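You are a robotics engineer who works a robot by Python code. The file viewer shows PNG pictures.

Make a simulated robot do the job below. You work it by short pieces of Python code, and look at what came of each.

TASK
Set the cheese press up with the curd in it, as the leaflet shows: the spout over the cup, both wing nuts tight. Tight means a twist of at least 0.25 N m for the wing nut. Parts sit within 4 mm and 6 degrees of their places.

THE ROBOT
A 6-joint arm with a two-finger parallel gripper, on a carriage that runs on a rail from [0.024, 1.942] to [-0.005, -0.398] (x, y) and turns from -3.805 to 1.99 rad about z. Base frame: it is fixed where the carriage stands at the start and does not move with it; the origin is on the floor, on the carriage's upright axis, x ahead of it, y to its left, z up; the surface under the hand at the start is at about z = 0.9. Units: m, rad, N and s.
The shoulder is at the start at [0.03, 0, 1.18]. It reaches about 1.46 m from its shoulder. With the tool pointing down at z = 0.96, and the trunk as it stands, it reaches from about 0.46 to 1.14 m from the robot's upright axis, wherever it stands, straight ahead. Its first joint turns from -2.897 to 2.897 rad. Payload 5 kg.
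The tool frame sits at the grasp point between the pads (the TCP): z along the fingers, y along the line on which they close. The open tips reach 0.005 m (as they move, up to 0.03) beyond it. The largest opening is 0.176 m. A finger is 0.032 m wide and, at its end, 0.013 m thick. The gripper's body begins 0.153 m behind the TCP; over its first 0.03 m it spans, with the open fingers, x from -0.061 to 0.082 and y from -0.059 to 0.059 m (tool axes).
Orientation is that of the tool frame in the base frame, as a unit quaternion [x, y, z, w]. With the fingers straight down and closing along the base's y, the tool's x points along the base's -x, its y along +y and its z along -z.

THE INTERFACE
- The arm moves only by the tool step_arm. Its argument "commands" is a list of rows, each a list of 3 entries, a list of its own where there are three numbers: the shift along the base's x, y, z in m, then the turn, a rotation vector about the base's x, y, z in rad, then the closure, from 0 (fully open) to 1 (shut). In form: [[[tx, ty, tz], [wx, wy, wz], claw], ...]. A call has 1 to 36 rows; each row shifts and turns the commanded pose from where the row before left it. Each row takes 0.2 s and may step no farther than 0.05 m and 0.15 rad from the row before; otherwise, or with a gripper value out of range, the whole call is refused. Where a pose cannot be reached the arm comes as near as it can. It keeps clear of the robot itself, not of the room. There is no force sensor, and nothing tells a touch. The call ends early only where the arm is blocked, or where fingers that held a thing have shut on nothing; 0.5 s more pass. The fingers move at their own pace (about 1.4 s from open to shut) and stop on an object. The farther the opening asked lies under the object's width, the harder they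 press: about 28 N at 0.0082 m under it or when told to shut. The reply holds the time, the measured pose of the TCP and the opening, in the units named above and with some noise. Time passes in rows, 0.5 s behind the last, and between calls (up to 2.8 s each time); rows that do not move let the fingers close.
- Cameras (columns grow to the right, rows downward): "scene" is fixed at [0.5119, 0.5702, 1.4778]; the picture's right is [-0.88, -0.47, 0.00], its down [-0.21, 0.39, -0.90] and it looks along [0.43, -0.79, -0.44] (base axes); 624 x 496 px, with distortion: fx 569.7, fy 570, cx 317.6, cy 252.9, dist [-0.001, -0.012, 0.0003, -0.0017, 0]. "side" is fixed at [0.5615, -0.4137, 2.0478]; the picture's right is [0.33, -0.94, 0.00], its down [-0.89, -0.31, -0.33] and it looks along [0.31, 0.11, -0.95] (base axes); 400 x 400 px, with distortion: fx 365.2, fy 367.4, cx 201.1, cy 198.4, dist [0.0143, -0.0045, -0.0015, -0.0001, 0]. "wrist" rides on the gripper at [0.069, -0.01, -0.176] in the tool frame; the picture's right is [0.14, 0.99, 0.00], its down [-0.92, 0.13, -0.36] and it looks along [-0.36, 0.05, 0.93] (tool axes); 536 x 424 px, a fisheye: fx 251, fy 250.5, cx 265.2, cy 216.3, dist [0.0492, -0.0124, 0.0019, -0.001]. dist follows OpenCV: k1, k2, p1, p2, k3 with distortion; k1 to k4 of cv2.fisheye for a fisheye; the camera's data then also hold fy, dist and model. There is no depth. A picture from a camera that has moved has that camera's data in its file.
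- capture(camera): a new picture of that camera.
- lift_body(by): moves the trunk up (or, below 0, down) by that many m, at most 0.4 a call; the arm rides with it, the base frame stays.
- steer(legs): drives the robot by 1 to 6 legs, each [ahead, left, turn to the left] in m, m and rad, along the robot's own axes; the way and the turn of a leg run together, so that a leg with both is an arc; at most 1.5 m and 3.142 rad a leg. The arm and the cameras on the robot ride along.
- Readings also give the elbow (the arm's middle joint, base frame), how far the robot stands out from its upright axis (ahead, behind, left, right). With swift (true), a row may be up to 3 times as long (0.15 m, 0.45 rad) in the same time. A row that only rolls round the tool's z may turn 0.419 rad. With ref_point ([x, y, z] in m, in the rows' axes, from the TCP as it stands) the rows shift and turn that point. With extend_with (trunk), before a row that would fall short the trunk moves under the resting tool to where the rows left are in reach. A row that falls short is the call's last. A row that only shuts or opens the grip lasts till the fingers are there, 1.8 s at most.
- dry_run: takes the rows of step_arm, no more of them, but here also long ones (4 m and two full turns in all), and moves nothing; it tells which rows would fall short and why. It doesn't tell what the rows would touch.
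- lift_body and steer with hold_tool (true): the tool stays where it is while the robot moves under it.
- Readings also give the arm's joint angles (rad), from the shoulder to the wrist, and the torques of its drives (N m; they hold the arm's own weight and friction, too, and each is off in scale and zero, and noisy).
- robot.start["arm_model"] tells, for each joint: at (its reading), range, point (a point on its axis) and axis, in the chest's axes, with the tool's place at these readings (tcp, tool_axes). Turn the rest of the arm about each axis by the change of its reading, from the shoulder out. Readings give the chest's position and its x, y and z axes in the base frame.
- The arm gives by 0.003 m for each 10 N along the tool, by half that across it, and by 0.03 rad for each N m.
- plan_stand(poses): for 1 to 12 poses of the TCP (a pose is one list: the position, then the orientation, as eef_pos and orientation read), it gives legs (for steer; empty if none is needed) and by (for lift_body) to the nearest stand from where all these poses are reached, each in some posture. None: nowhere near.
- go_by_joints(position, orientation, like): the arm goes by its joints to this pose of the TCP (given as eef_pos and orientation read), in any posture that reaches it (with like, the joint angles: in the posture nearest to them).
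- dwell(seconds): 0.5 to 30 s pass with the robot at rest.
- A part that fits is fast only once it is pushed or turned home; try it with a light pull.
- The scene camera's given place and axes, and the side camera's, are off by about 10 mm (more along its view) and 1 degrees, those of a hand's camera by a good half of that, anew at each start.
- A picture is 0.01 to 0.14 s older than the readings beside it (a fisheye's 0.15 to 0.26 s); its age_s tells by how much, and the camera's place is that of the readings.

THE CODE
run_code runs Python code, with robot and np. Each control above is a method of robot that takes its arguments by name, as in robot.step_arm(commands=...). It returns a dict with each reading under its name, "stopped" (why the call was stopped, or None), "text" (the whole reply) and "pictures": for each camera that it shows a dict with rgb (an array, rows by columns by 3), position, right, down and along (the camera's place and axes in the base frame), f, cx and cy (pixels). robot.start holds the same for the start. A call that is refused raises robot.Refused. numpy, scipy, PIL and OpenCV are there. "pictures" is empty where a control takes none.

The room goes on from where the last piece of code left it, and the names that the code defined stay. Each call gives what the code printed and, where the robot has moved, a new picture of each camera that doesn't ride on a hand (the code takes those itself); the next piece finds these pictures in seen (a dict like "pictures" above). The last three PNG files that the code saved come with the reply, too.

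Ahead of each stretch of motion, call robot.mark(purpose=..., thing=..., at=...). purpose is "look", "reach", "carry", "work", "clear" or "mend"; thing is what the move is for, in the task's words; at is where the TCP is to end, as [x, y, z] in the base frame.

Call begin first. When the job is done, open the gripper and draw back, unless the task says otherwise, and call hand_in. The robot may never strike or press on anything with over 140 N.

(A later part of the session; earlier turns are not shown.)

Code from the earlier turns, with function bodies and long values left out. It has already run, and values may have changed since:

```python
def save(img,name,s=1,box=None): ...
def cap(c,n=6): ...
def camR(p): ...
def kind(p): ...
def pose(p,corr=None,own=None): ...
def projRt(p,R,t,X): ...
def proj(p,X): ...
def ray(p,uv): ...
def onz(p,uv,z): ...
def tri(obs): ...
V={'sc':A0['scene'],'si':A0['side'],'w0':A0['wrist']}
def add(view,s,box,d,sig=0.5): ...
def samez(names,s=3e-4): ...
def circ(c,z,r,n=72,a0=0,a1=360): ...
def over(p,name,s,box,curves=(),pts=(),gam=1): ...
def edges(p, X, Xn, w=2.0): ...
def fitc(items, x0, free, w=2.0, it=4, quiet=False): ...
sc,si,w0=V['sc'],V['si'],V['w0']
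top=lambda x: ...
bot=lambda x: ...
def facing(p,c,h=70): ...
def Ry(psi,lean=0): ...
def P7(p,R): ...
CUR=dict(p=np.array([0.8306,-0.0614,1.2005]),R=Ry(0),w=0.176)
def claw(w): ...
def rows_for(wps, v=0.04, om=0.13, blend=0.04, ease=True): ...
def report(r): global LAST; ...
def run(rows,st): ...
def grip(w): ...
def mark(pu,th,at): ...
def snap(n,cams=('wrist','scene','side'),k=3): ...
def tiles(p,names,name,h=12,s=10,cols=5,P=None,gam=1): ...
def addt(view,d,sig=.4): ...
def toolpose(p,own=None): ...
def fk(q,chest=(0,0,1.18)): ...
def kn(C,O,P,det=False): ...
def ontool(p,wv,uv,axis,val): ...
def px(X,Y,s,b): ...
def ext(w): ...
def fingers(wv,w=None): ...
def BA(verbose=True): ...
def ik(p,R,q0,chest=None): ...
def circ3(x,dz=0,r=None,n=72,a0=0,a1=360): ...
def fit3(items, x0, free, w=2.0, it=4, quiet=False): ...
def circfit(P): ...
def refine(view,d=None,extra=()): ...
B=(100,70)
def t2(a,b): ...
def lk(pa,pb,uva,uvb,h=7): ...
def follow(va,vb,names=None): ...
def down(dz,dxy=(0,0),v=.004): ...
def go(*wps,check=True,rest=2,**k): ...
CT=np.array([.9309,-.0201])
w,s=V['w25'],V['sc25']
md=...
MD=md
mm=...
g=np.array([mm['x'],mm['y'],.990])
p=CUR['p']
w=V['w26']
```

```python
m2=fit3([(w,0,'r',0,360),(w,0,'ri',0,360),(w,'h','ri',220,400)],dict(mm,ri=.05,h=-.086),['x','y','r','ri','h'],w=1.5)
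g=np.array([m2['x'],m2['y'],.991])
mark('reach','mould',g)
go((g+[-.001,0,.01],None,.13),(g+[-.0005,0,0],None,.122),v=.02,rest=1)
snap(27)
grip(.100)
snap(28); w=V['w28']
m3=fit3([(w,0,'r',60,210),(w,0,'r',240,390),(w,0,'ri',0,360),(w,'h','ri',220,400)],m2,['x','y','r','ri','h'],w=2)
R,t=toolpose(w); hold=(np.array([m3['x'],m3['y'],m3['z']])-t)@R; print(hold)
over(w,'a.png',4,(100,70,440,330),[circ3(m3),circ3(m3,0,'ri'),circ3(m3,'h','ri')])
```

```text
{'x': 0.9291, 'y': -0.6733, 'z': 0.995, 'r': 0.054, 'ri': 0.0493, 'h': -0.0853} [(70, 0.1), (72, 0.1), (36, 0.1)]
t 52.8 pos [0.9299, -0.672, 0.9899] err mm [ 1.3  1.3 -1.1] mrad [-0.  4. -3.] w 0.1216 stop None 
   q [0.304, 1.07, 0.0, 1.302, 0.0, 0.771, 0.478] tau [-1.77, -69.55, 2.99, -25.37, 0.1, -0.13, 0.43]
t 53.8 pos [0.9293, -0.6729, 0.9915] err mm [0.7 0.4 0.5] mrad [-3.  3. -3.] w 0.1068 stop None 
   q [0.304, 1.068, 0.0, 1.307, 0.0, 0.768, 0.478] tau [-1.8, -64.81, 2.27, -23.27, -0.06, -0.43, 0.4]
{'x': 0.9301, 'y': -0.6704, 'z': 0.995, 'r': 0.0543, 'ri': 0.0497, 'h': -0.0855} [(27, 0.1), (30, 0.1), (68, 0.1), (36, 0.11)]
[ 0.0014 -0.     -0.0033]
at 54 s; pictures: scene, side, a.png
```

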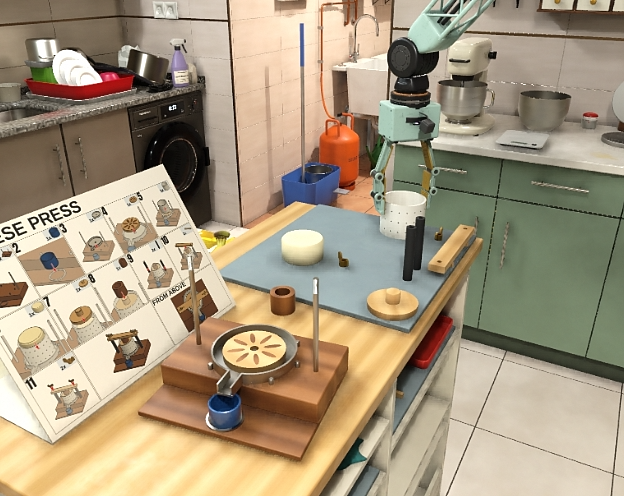

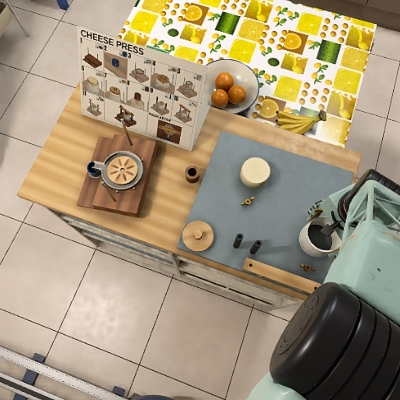

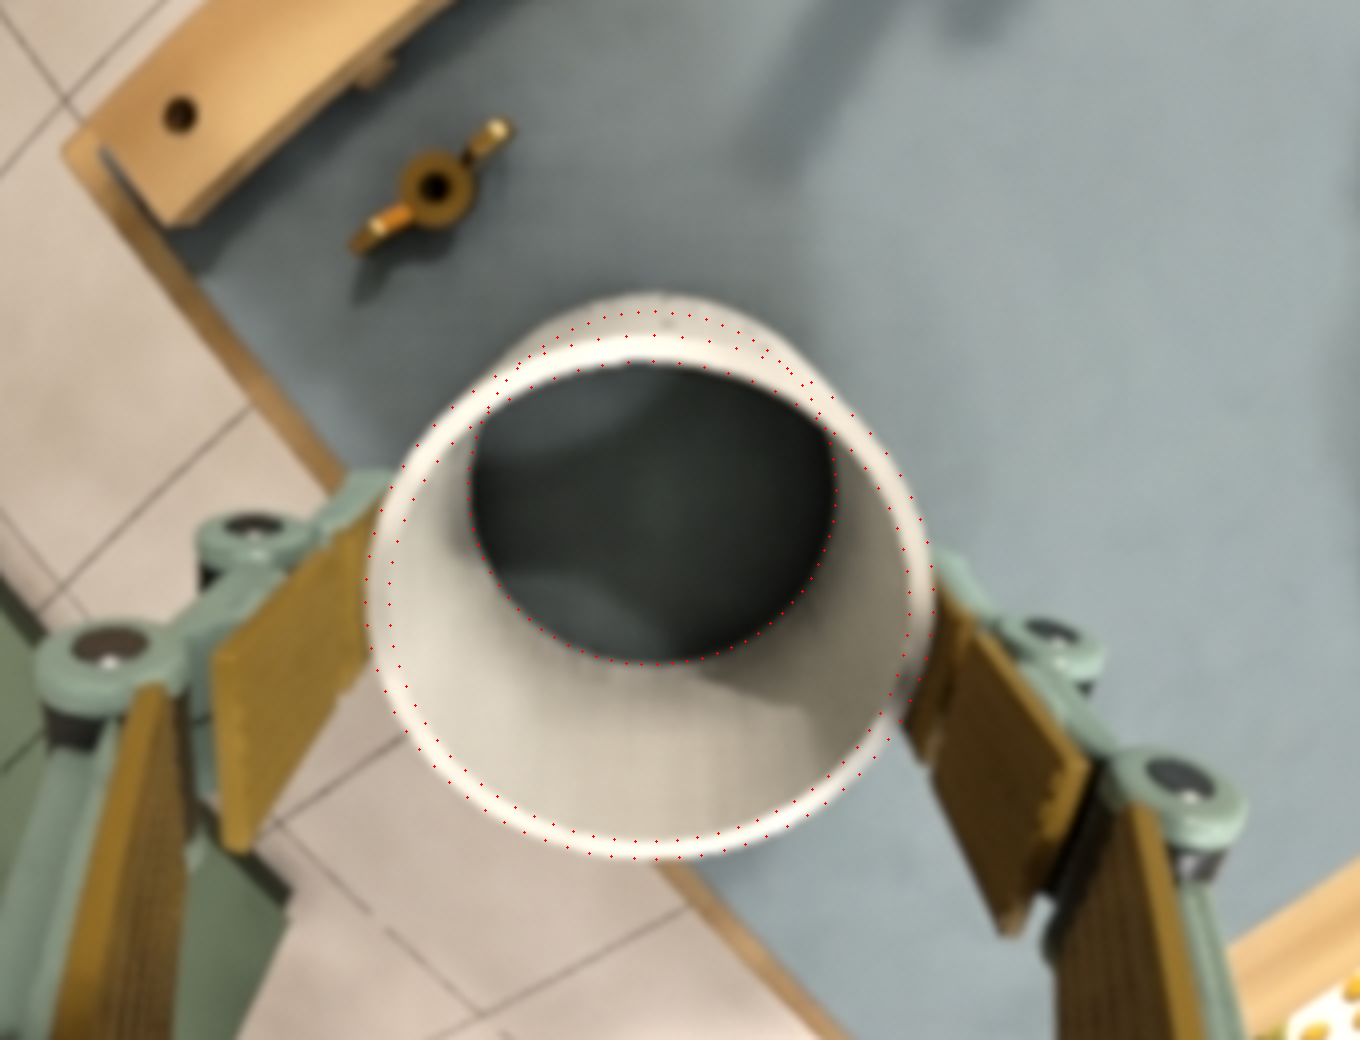

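```python
MM=m3
c=np.array([.9316,-.0211])
mark('carry','mould',[*c,1.033])
p=CUR['p']
go((p+[.002,0,.08],None,None),([.95,-.45,1.10],None,None),([.948,-.14,1.09],None,None),([*c,1.085],None,None),([*c,1.058],None,None),([*c,1.051],None,None),blend=.03,rest=4)
snap(29)
w,s=V['w29'],V['sc29']
print(toolpose(w)[1])
tiles(w,['pNL','pFL','pN','pNR','Nb','Fb','lNL','lFL','cNL','cFL','cNR','Nt','block','cFR','n1'],'a.png')
save(w['rgb'],'b.png',4,(100,70,440,330))
save(s['rgb'],'c.png',8,(180,265,330,405))
```

```text
t 58.8 pos [0.9347, -0.0212, 1.047] err mm [ 3.1 -0.1 -4. ] mrad [-2.  1. -3.] w 0.1068 stop None 
   q [-0.384, 1.051, 0.0, 1.206, 0.0, 0.887, 1.166] tau [-0.54, -71.28, 4.44, -27.54, -0.21, -0.4, 0.46]
[ 0.9345 -0.0214  1.0489]
at 59 s; pictures: scene, side, a.png, b.png, c.png
```

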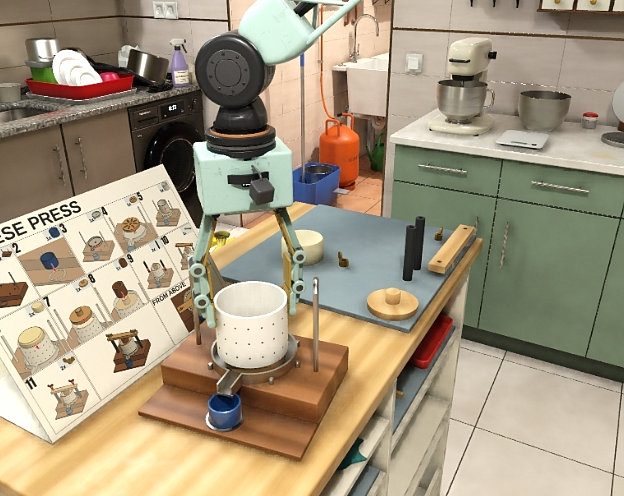

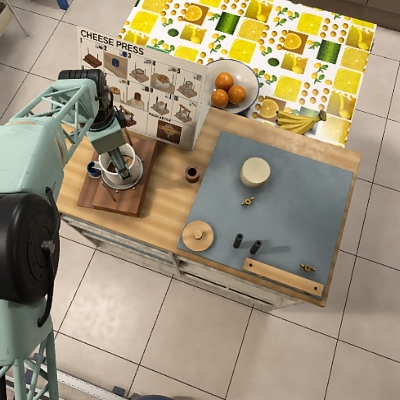

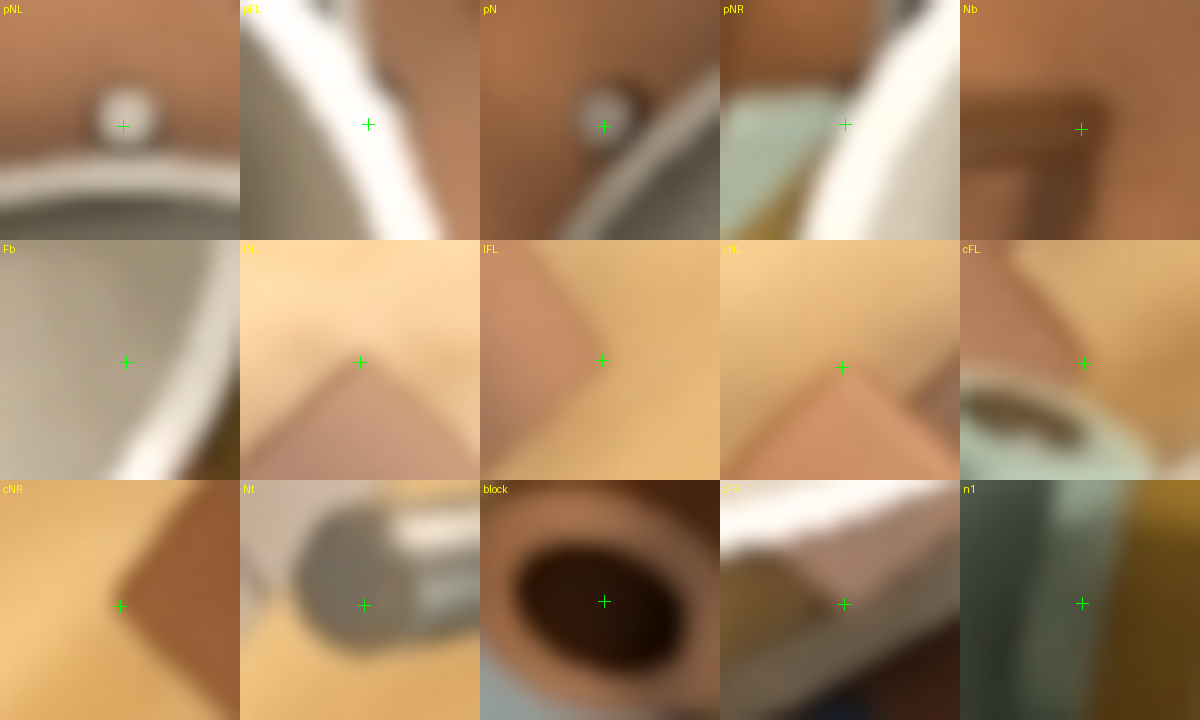

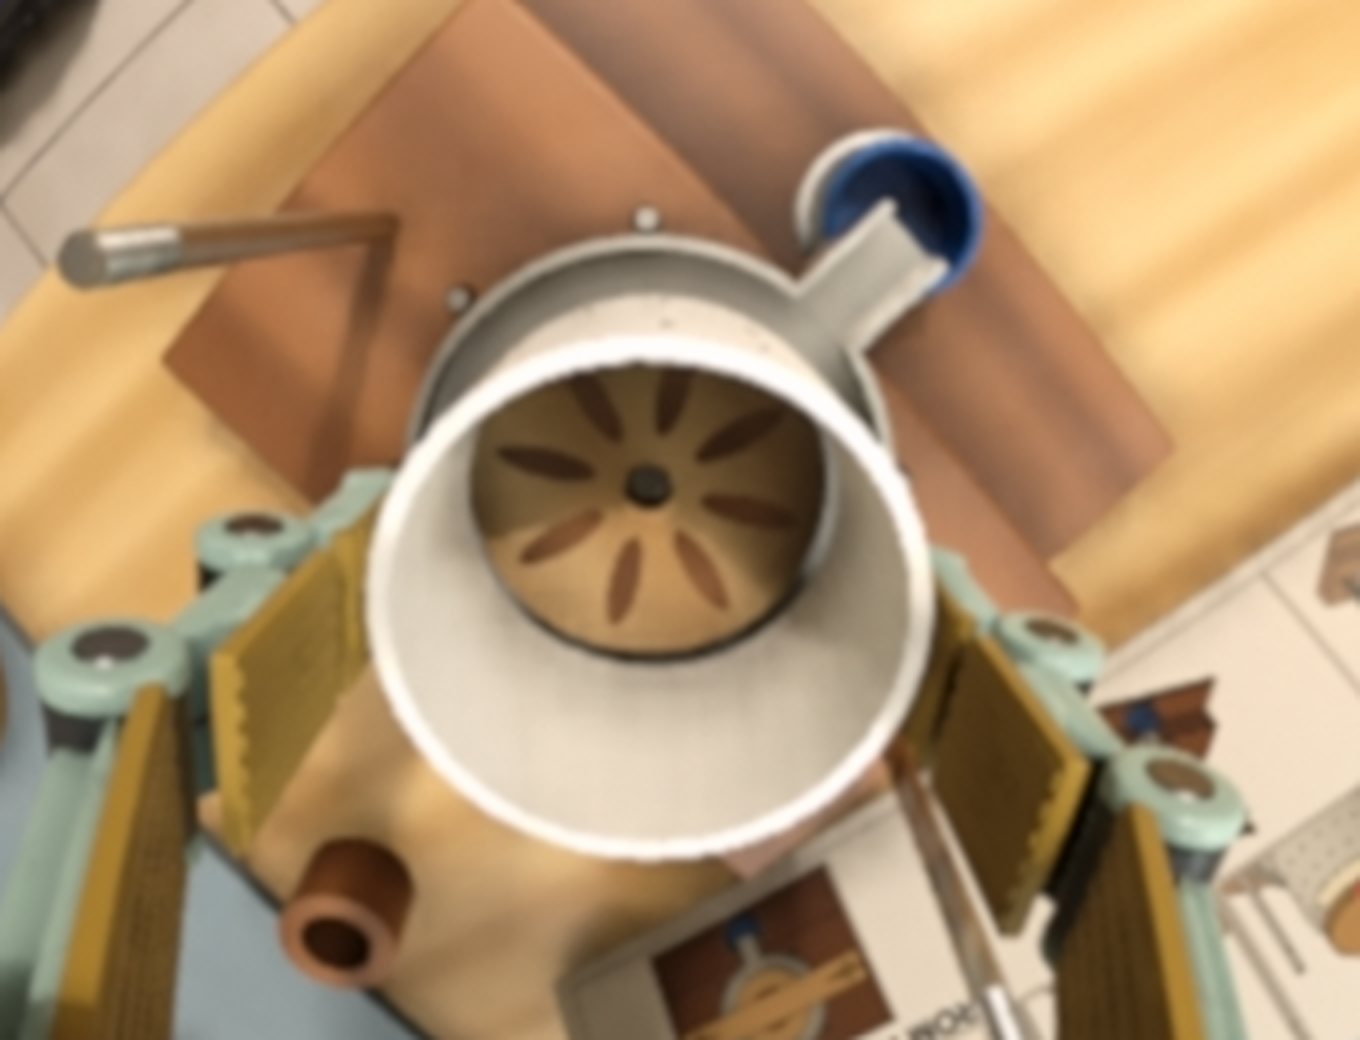

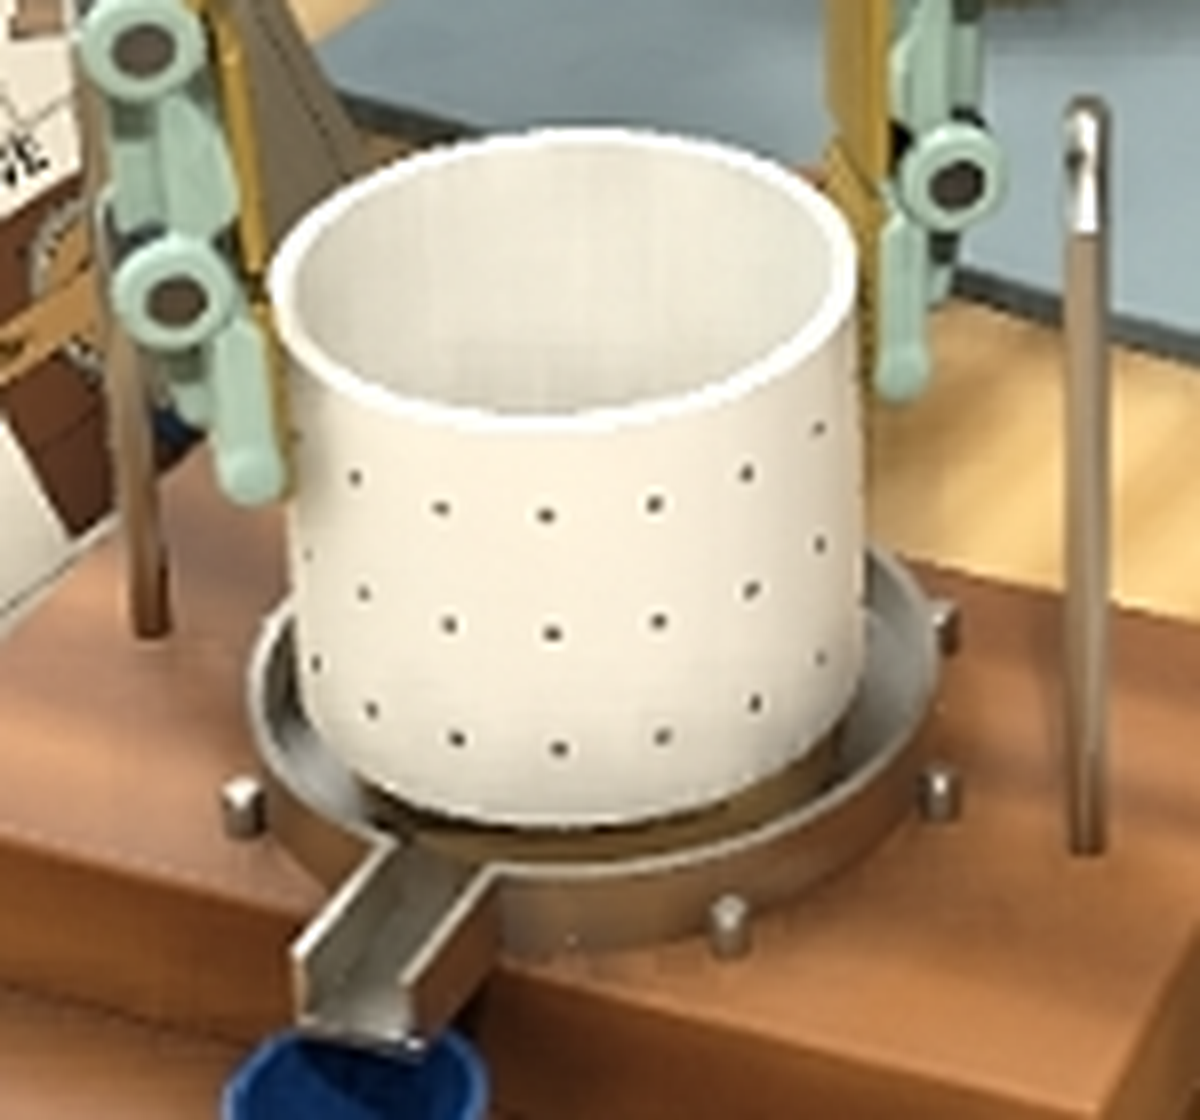

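```python
refine('w29',dict(pNL=(127,117),pN=(604,116),Nb=(1082,120),lNL=(361,355),lFL=(608,354),cNL=(843,360),cNR=(111,600),Nt=(360,581),block=(600,607),cFR=(846,608)))
def mouldfit(w,s,x0,W=2):
    m=fit3([(w,0,'r',60,210),(w,0,'r',240,390),(w,0,'ri',0,360),(w,'h','ri',270,340),(w,'h','r',110,170),(s,0,'r',230,380),(s,'h','r',70,180)],x0,['x','y','z','r','ri','h','rx','ry'],w=W)
    print('bottom',circ3(m,'h',0,2)[0]); return m
R,t=toolpose(w); c=t+R@hold
m=mouldfit(w,s,dict(MM,x=c[0],y=c[1],z=c[2]))
print('drain hole',onz(w,px(648,486,4,B),.963))
over(w,'a.png',8,(185,125,345,295),[circ3(m),circ3(m,'h','ri'),circ3(MD)])
```

```text
w29 own [ 0.0008 -0.0012 -0.0009  0.0018  0.0005  0.0002] res [-0.2  0.  -0.   0.2 -0.1  0.1  0.1 -0.1 -0.1  0.2  0.1 -0.3  0.6 -0.1 -0.2  0.2  0.1 -0.4  0.1 -0.3] tool [ 0.9352 -0.0223  1.0479] -cmd [ 0.0036 -0.0012 -0.0031]
{'x': 0.9344, 'y': -0.0216, 'z': 1.0506, 'r': 0.0545, 'ri': 0.0498, 'h': -0.0849, 'rx': 0.006, 'ry': -0.0021} [(28, 0.11), (30, 0.1), (72, 0.1), (14, 0.33), (12, 0.28), (30, 0.2), (22, 0.1)]
bottom [ 0.9346 -0.0211  0.9657]
drain hole [ 0.9315 -0.0206  0.963 ]
at 59 s; pictures: a.png
```

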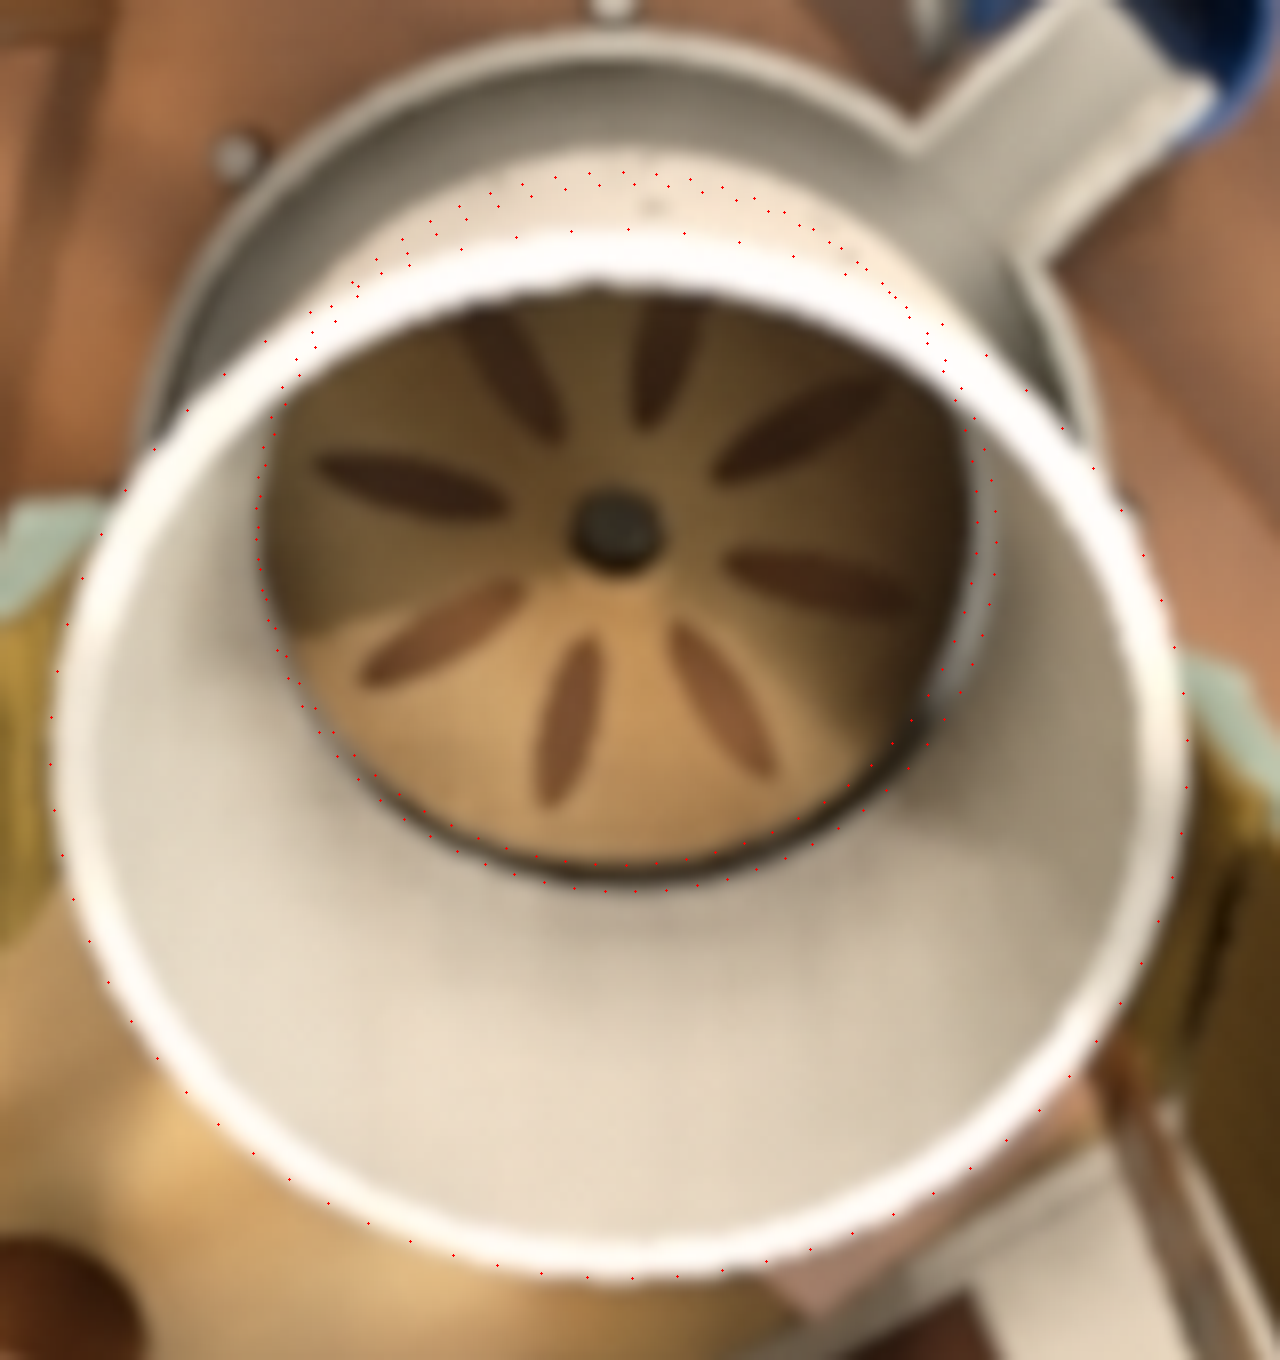

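```python
R,t=toolpose(w); holdb=(circ3(m,'h',0,2)[0]-t)@R; holdt=(circ3(m,0,0,2)[0]-t)@R
go((CUR['p']+[-.0024,.0004,0],None,None),check=False,rest=2)
snap(30); w,s=V['w30'],V['sc30']
follow('w29','w30')
R,t=toolpose(w); print(t+R@holdb)
uv,q=lk(V['w29'],w,px(648,486,4,B),px(652,486,4,B)); print(q,onz(w,uv,.963))
```

```text
t 59.6 pos [0.9317, -0.0215, 1.0473] err mm [ 2.5 -0.8 -3.7] mrad [-2.  1. -3.] w 0.1068 stop None 
   q [-0.386, 1.045, 0.0, 1.215, 0.0, 0.881, 1.168] tau [-0.75, -70.1, 2.52, -28.94, -0.12, -0.37, 0.51]
w30 own [ 0.     -0.001   0.0005  0.0014 -0.0008  0.0006] res [-0.2 -0.1 -0.1  0.3  0.1  0.1 -0.  -0.2  0.1  0.2 -0.1 -0.   0.9 -0.1 -0.3 -0.   0.5 -0.6  0.   0.2] tool [ 0.9325 -0.0222  1.0489] -cmd [ 0.0033 -0.0015 -0.0021]
[ 0.9318 -0.0211  0.9666]
0.9857741503887659 [ 0.9316 -0.0204  0.963 ]
at 60 s; pictures: scene, side
```

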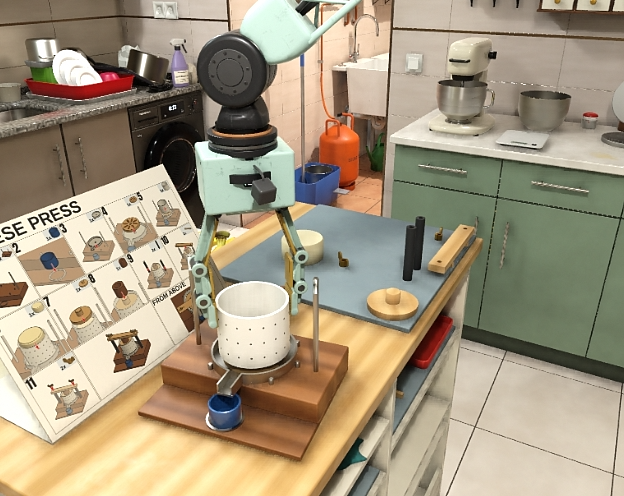

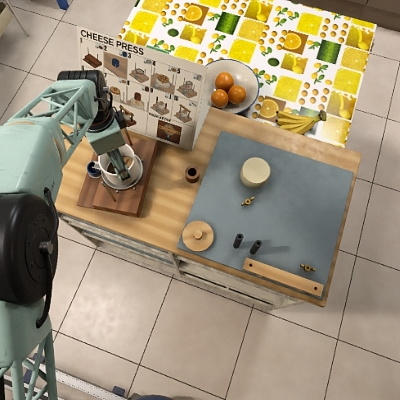

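```python
def down(dz,dxy=(0,0),v=.004,rest=1):
    return go((CUR['p']+[dxy[0],dxy[1],-min(dz,.002)],None,None),(CUR['p']+[dxy[0],dxy[1],-dz],None,None),v=v,ease=False,blend=0,check=False,rest=rest)
r=down(.008,(0,.0004))
snap(31); w,s=V['w31'],V['sc31']
follow('w30','w31')
R,t=toolpose(w); print(t+R@holdb)
save(w['rgb'],'a.png',6,(185,125,345,295))
```

```text
t 60.8 pos [0.9303, -0.02, 1.0423] err mm [ 1.1  0.3 -0.7] mrad [-2.  1. -3.] w 0.1068 stop None 
   q [-0.387, 1.051, 0.0, 1.218, 0.0, 0.874, 1.169] tau [-0.63, -70.36, 2.5, -27.46, -0.15, -0.65, 0.31]
w31 own [ 0.0003 -0.0018  0.001   0.0012 -0.0005 -0.0006] res [-0.1 -0.4 -0.   0.   0.  -0.1  0.1 -0.3 -0.1  0.4  0.1  0.   0.9  0.  -0.3  0.1  0.4 -0.5 -0.3  0.8] tool [ 0.9309 -0.0199  1.0429] -cmd [ 0.0017  0.0004 -0.0001]
[ 0.9302 -0.0188  0.9607]
at 61 s; pictures: scene, side, a.png
```

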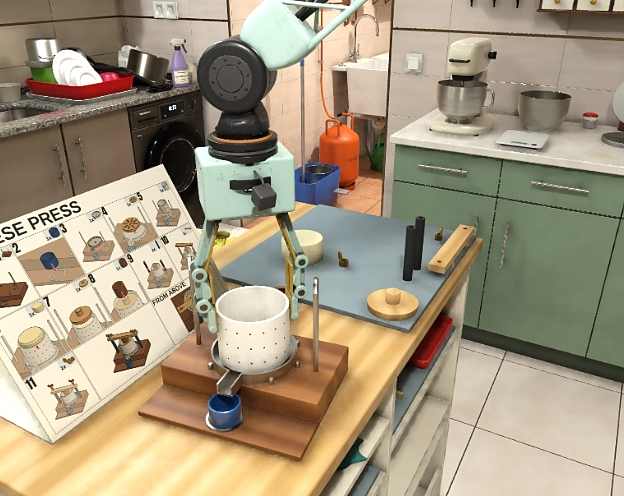

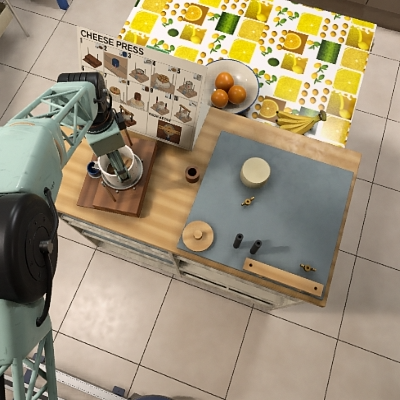

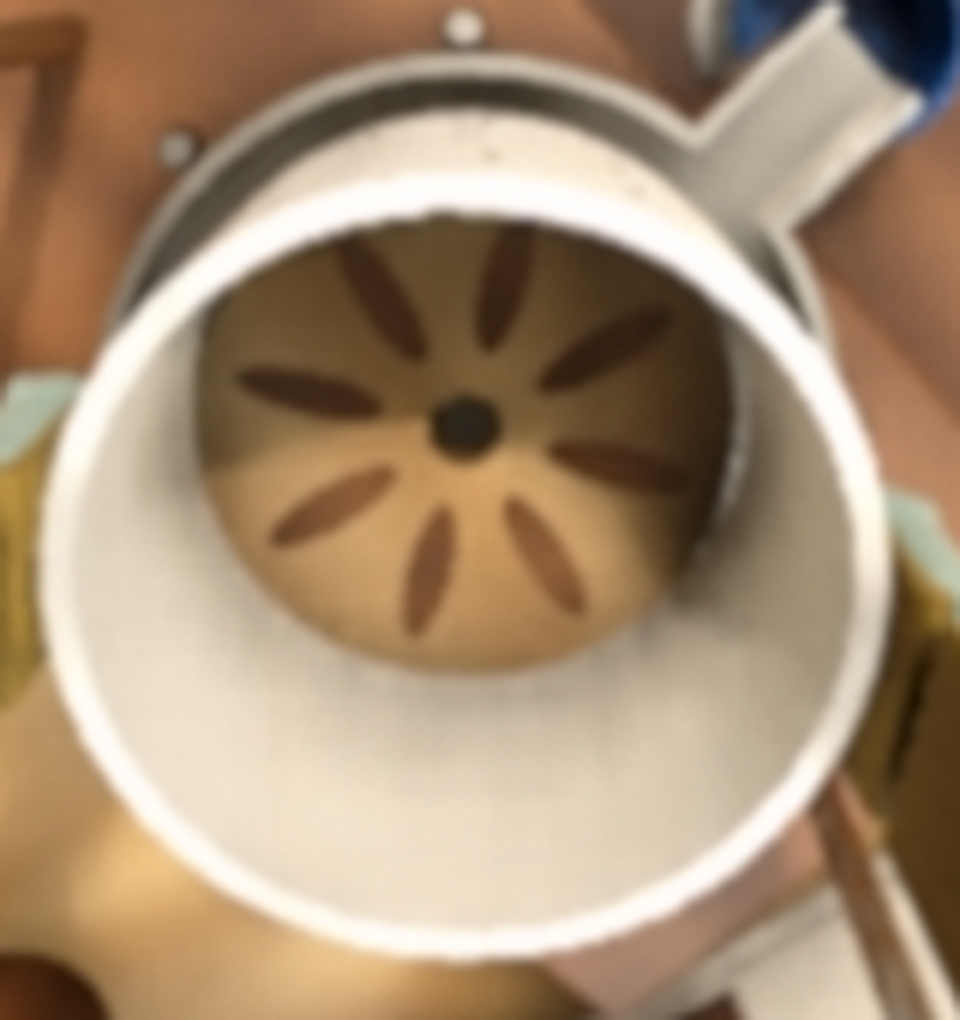

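```python
c=t+R@holdt
m=mouldfit(w,s,dict(m,x=c[0],y=c[1],z=c[2]),1.5)
uv,q=lk(V['w29'],w,px(648,486,4,B),px(652,500,4,B)); print(q,onz(w,uv,.963))
for k in('w29','w30','w31'): print(k,lk(V['w29'],V[k],px(660,305,4,B),px(660,305,4,B),5))
save(s['rgb'],'a.png',8,(180,265,330,405))
save(V['w30']['rgb'],'b.png',6,(185,125,345,295))
```

```text
{'x': 0.9308, 'y': -0.0197, 'z': 1.0433, 'r': 0.0554, 'ri': 0.0504, 'h': -0.0828, 'rx': 0.0007, 'ry': -0.0005} [(29, 0.3), (30, 0.15), (72, 0.1), (14, 0.11), (12, 0.1), (30, 0.19), (10, 0.2)]
bottom [ 0.9308 -0.0196  0.9606]
0.9453528258063095 [ 0.9305 -0.0195  0.963 ]
w29 (array([264.5 , 145.75]), np.float64(1.0))
w30 (array([264.6785, 145.6722]), np.float64(0.9991979833962774))
w31 (array([264.7376, 145.5202]), np.float64(0.9981192676217104))
at 61 s; pictures: a.png, b.png
```

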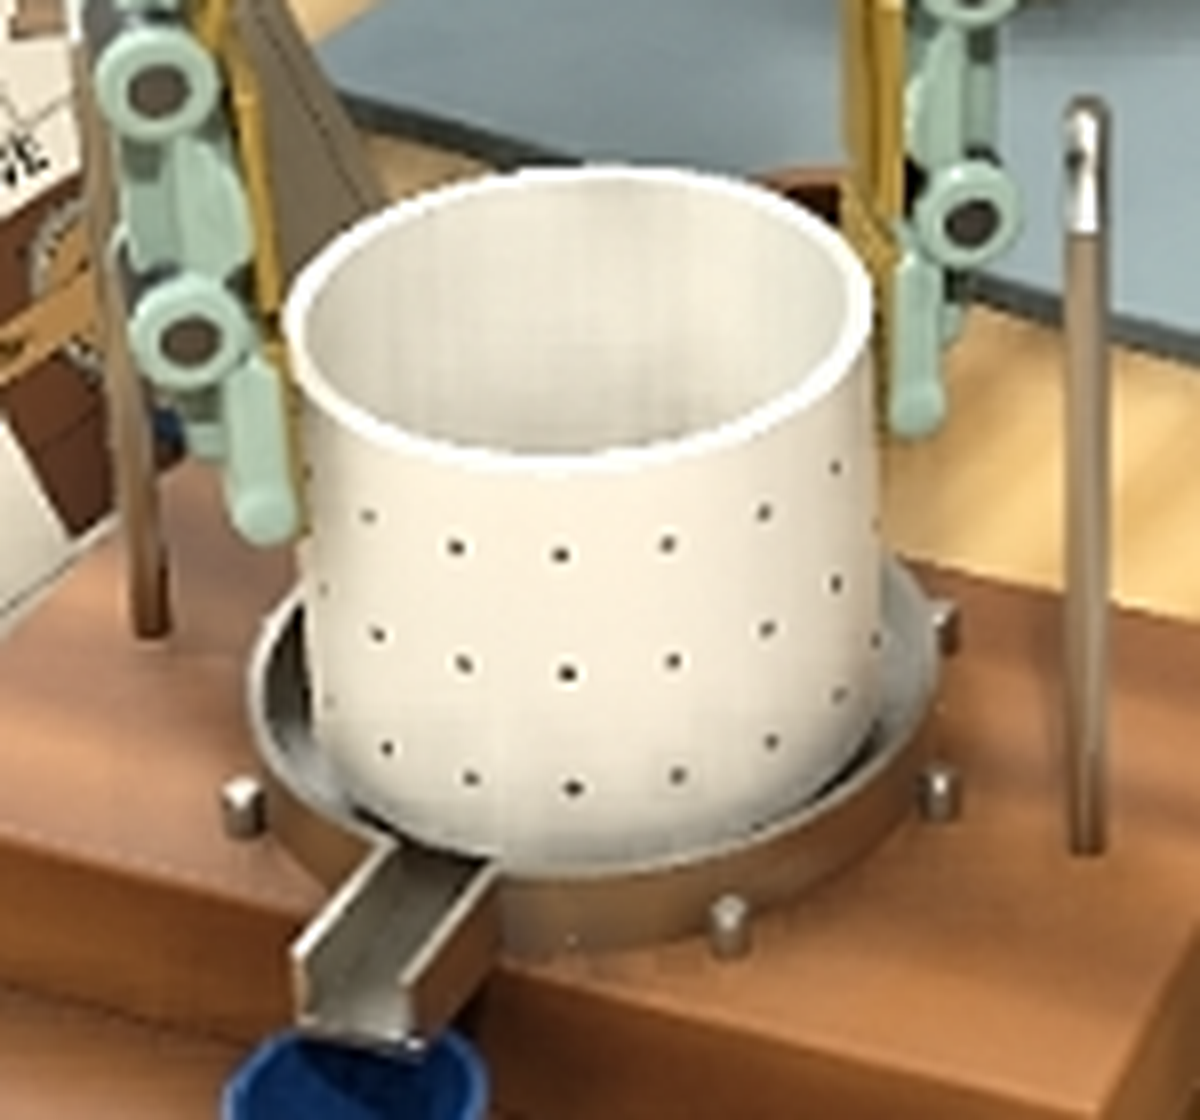

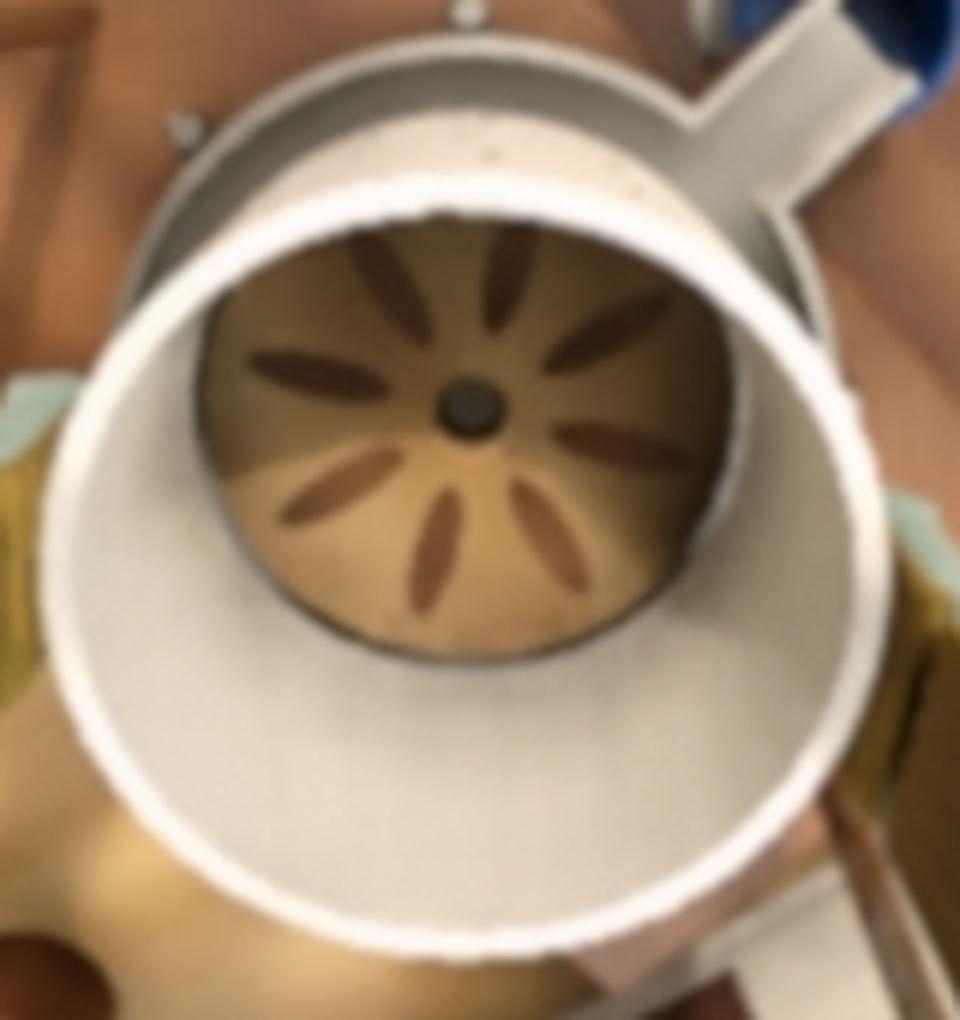

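```python
r=down(.011,(.0007,-.0008))
snap(32); w,s=V['w32'],V['sc32']
follow('w31','w32')
R,t=toolpose(w); print(t+R@holdb)
save(s['rgb'],'a.png',8,(180,265,330,405))
```

```text
t 61.7 pos [0.9321, -0.0199, 1.0326] err mm [2.2 1.2 0.6] mrad [-2.  5. -3.] w 0.1068 stop None 
   q [-0.387, 1.061, 0.0, 1.215, 0.0, 0.869, 1.169] tau [-0.67, -63.02, 2.02, -22.7, -0.17, 0.22, 0.42]
w32 own [ 0.0001 -0.0008  0.0007  0.001   0.0003 -0.0005] res [-0.1 -0.2 -0.1 -0.1 -0.1 -0.2  0.2 -0.1 -0.2  0.2 -0.2 -0.4  0.7  0.  -0.   0.2  0.3 -0.4 -0.2  1.3] tool [ 0.9315 -0.0213  1.034 ] -cmd [ 0.0016 -0.0002  0.002 ]
[ 0.9305 -0.0203  0.9518]
at 62 s; pictures: scene, side, a.png
```

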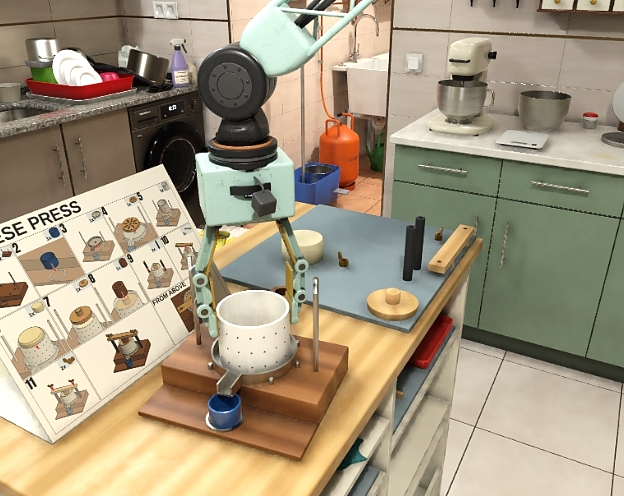

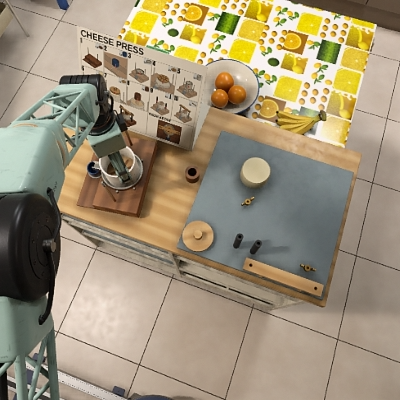

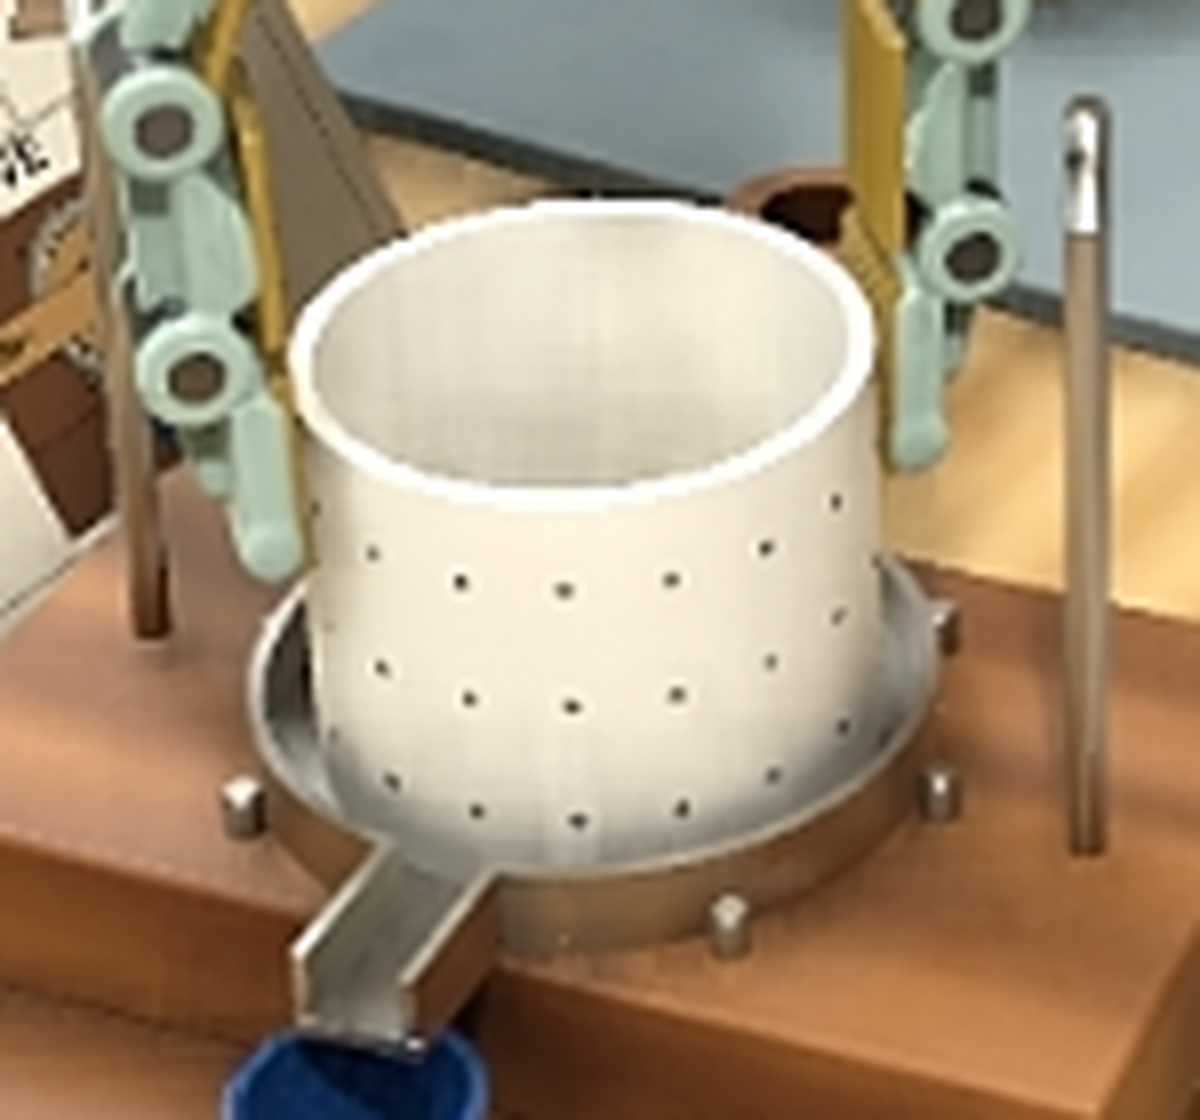

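```python
mc=fit3([(V['sc32'],0,'r',0,360),(si,0,'r',0,360),(V['w1'],0,'r',0,360),(V['sc26'],0,'r',0,360)][1:],dict(x=1.0746,y=-.4255,z=.9577,r=.045),['x','y','z','r'],w=1.2)
mark('clear','mould',CUR['p']+[0,0,.11])
grip(.122)
g=np.array([mc['x'],mc['y'],mc['z']-.015+.027]); print(g)
mark('reach','curd',g)
p=CUR['p']
go((p+[0,0,.115],None,None),([.97,-.2,1.14],None,None),([g[0],g[1],1.07],None,.118),([g[0],g[1],1.01],None,None),blend=.03,rest=2)
snap(33); w=V['w33']
over(w,'a.png',4,(100,70,440,330),[circ3(mc),circ3(mc,-.048)])
over(V['sc33'],'b.png',12,(260,205,360,280),[circ3(mc,n=24),circ3(mc,-.048,n=24)])
MO=fit3([(V['sc33'],0,'r',230,380),(V['sc33'],0,'ri',0,360),(V['si33'],0,'r',0,360)],dict(x=.9305,y=-.0203,z=1.037,r=.0543,ri=.0498),['x','y','z','r','ri'],w=1.2)
over(V['si33'],'c.png',12,(80,130,165,210),[circ3(MO,n=36)])
```

```text
{'x': 1.0743, 'y': -0.4256, 'z': 0.958, 'r': 0.0448} [(72, 0.1), (68, 0.1), (56, 0.3)]
t 62.5 pos [0.9307, -0.0195, 1.031] err mm [ 0.8  1.6 -1. ] mrad [-4.  6. -3.] w 0.1223 stop None 
   q [-0.387, 1.063, 0.0, 1.215, 0.0, 0.866, 1.169] tau [-1.02, -69.85, 3.63, -26.49, -0.12, -0.71, 0.51]
[ 1.0743 -0.4256  0.97  ]
t 66.7 pos [1.0744, -0.4257, 1.0061] err mm [ 0.1 -0.1 -3.9] mrad [ 2. -1. -0.] w 0.1192 stop None 
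   q [0.035, 1.208, 0.0, 0.913, 0.003, 1.016, 0.744] tau [-1.34, -73.96, 2.95, -29.86, -0.06, -0.55, 0.18]
{'x': 0.9298, 'y': -0.0194, 'z': 1.0371, 'r': 0.0544, 'ri': 0.0491} [(30, 0.1), (57, 0.1), (66, 0.1)]
at 67 s; pictures: scene, side, a.png, b.png, c.png
```

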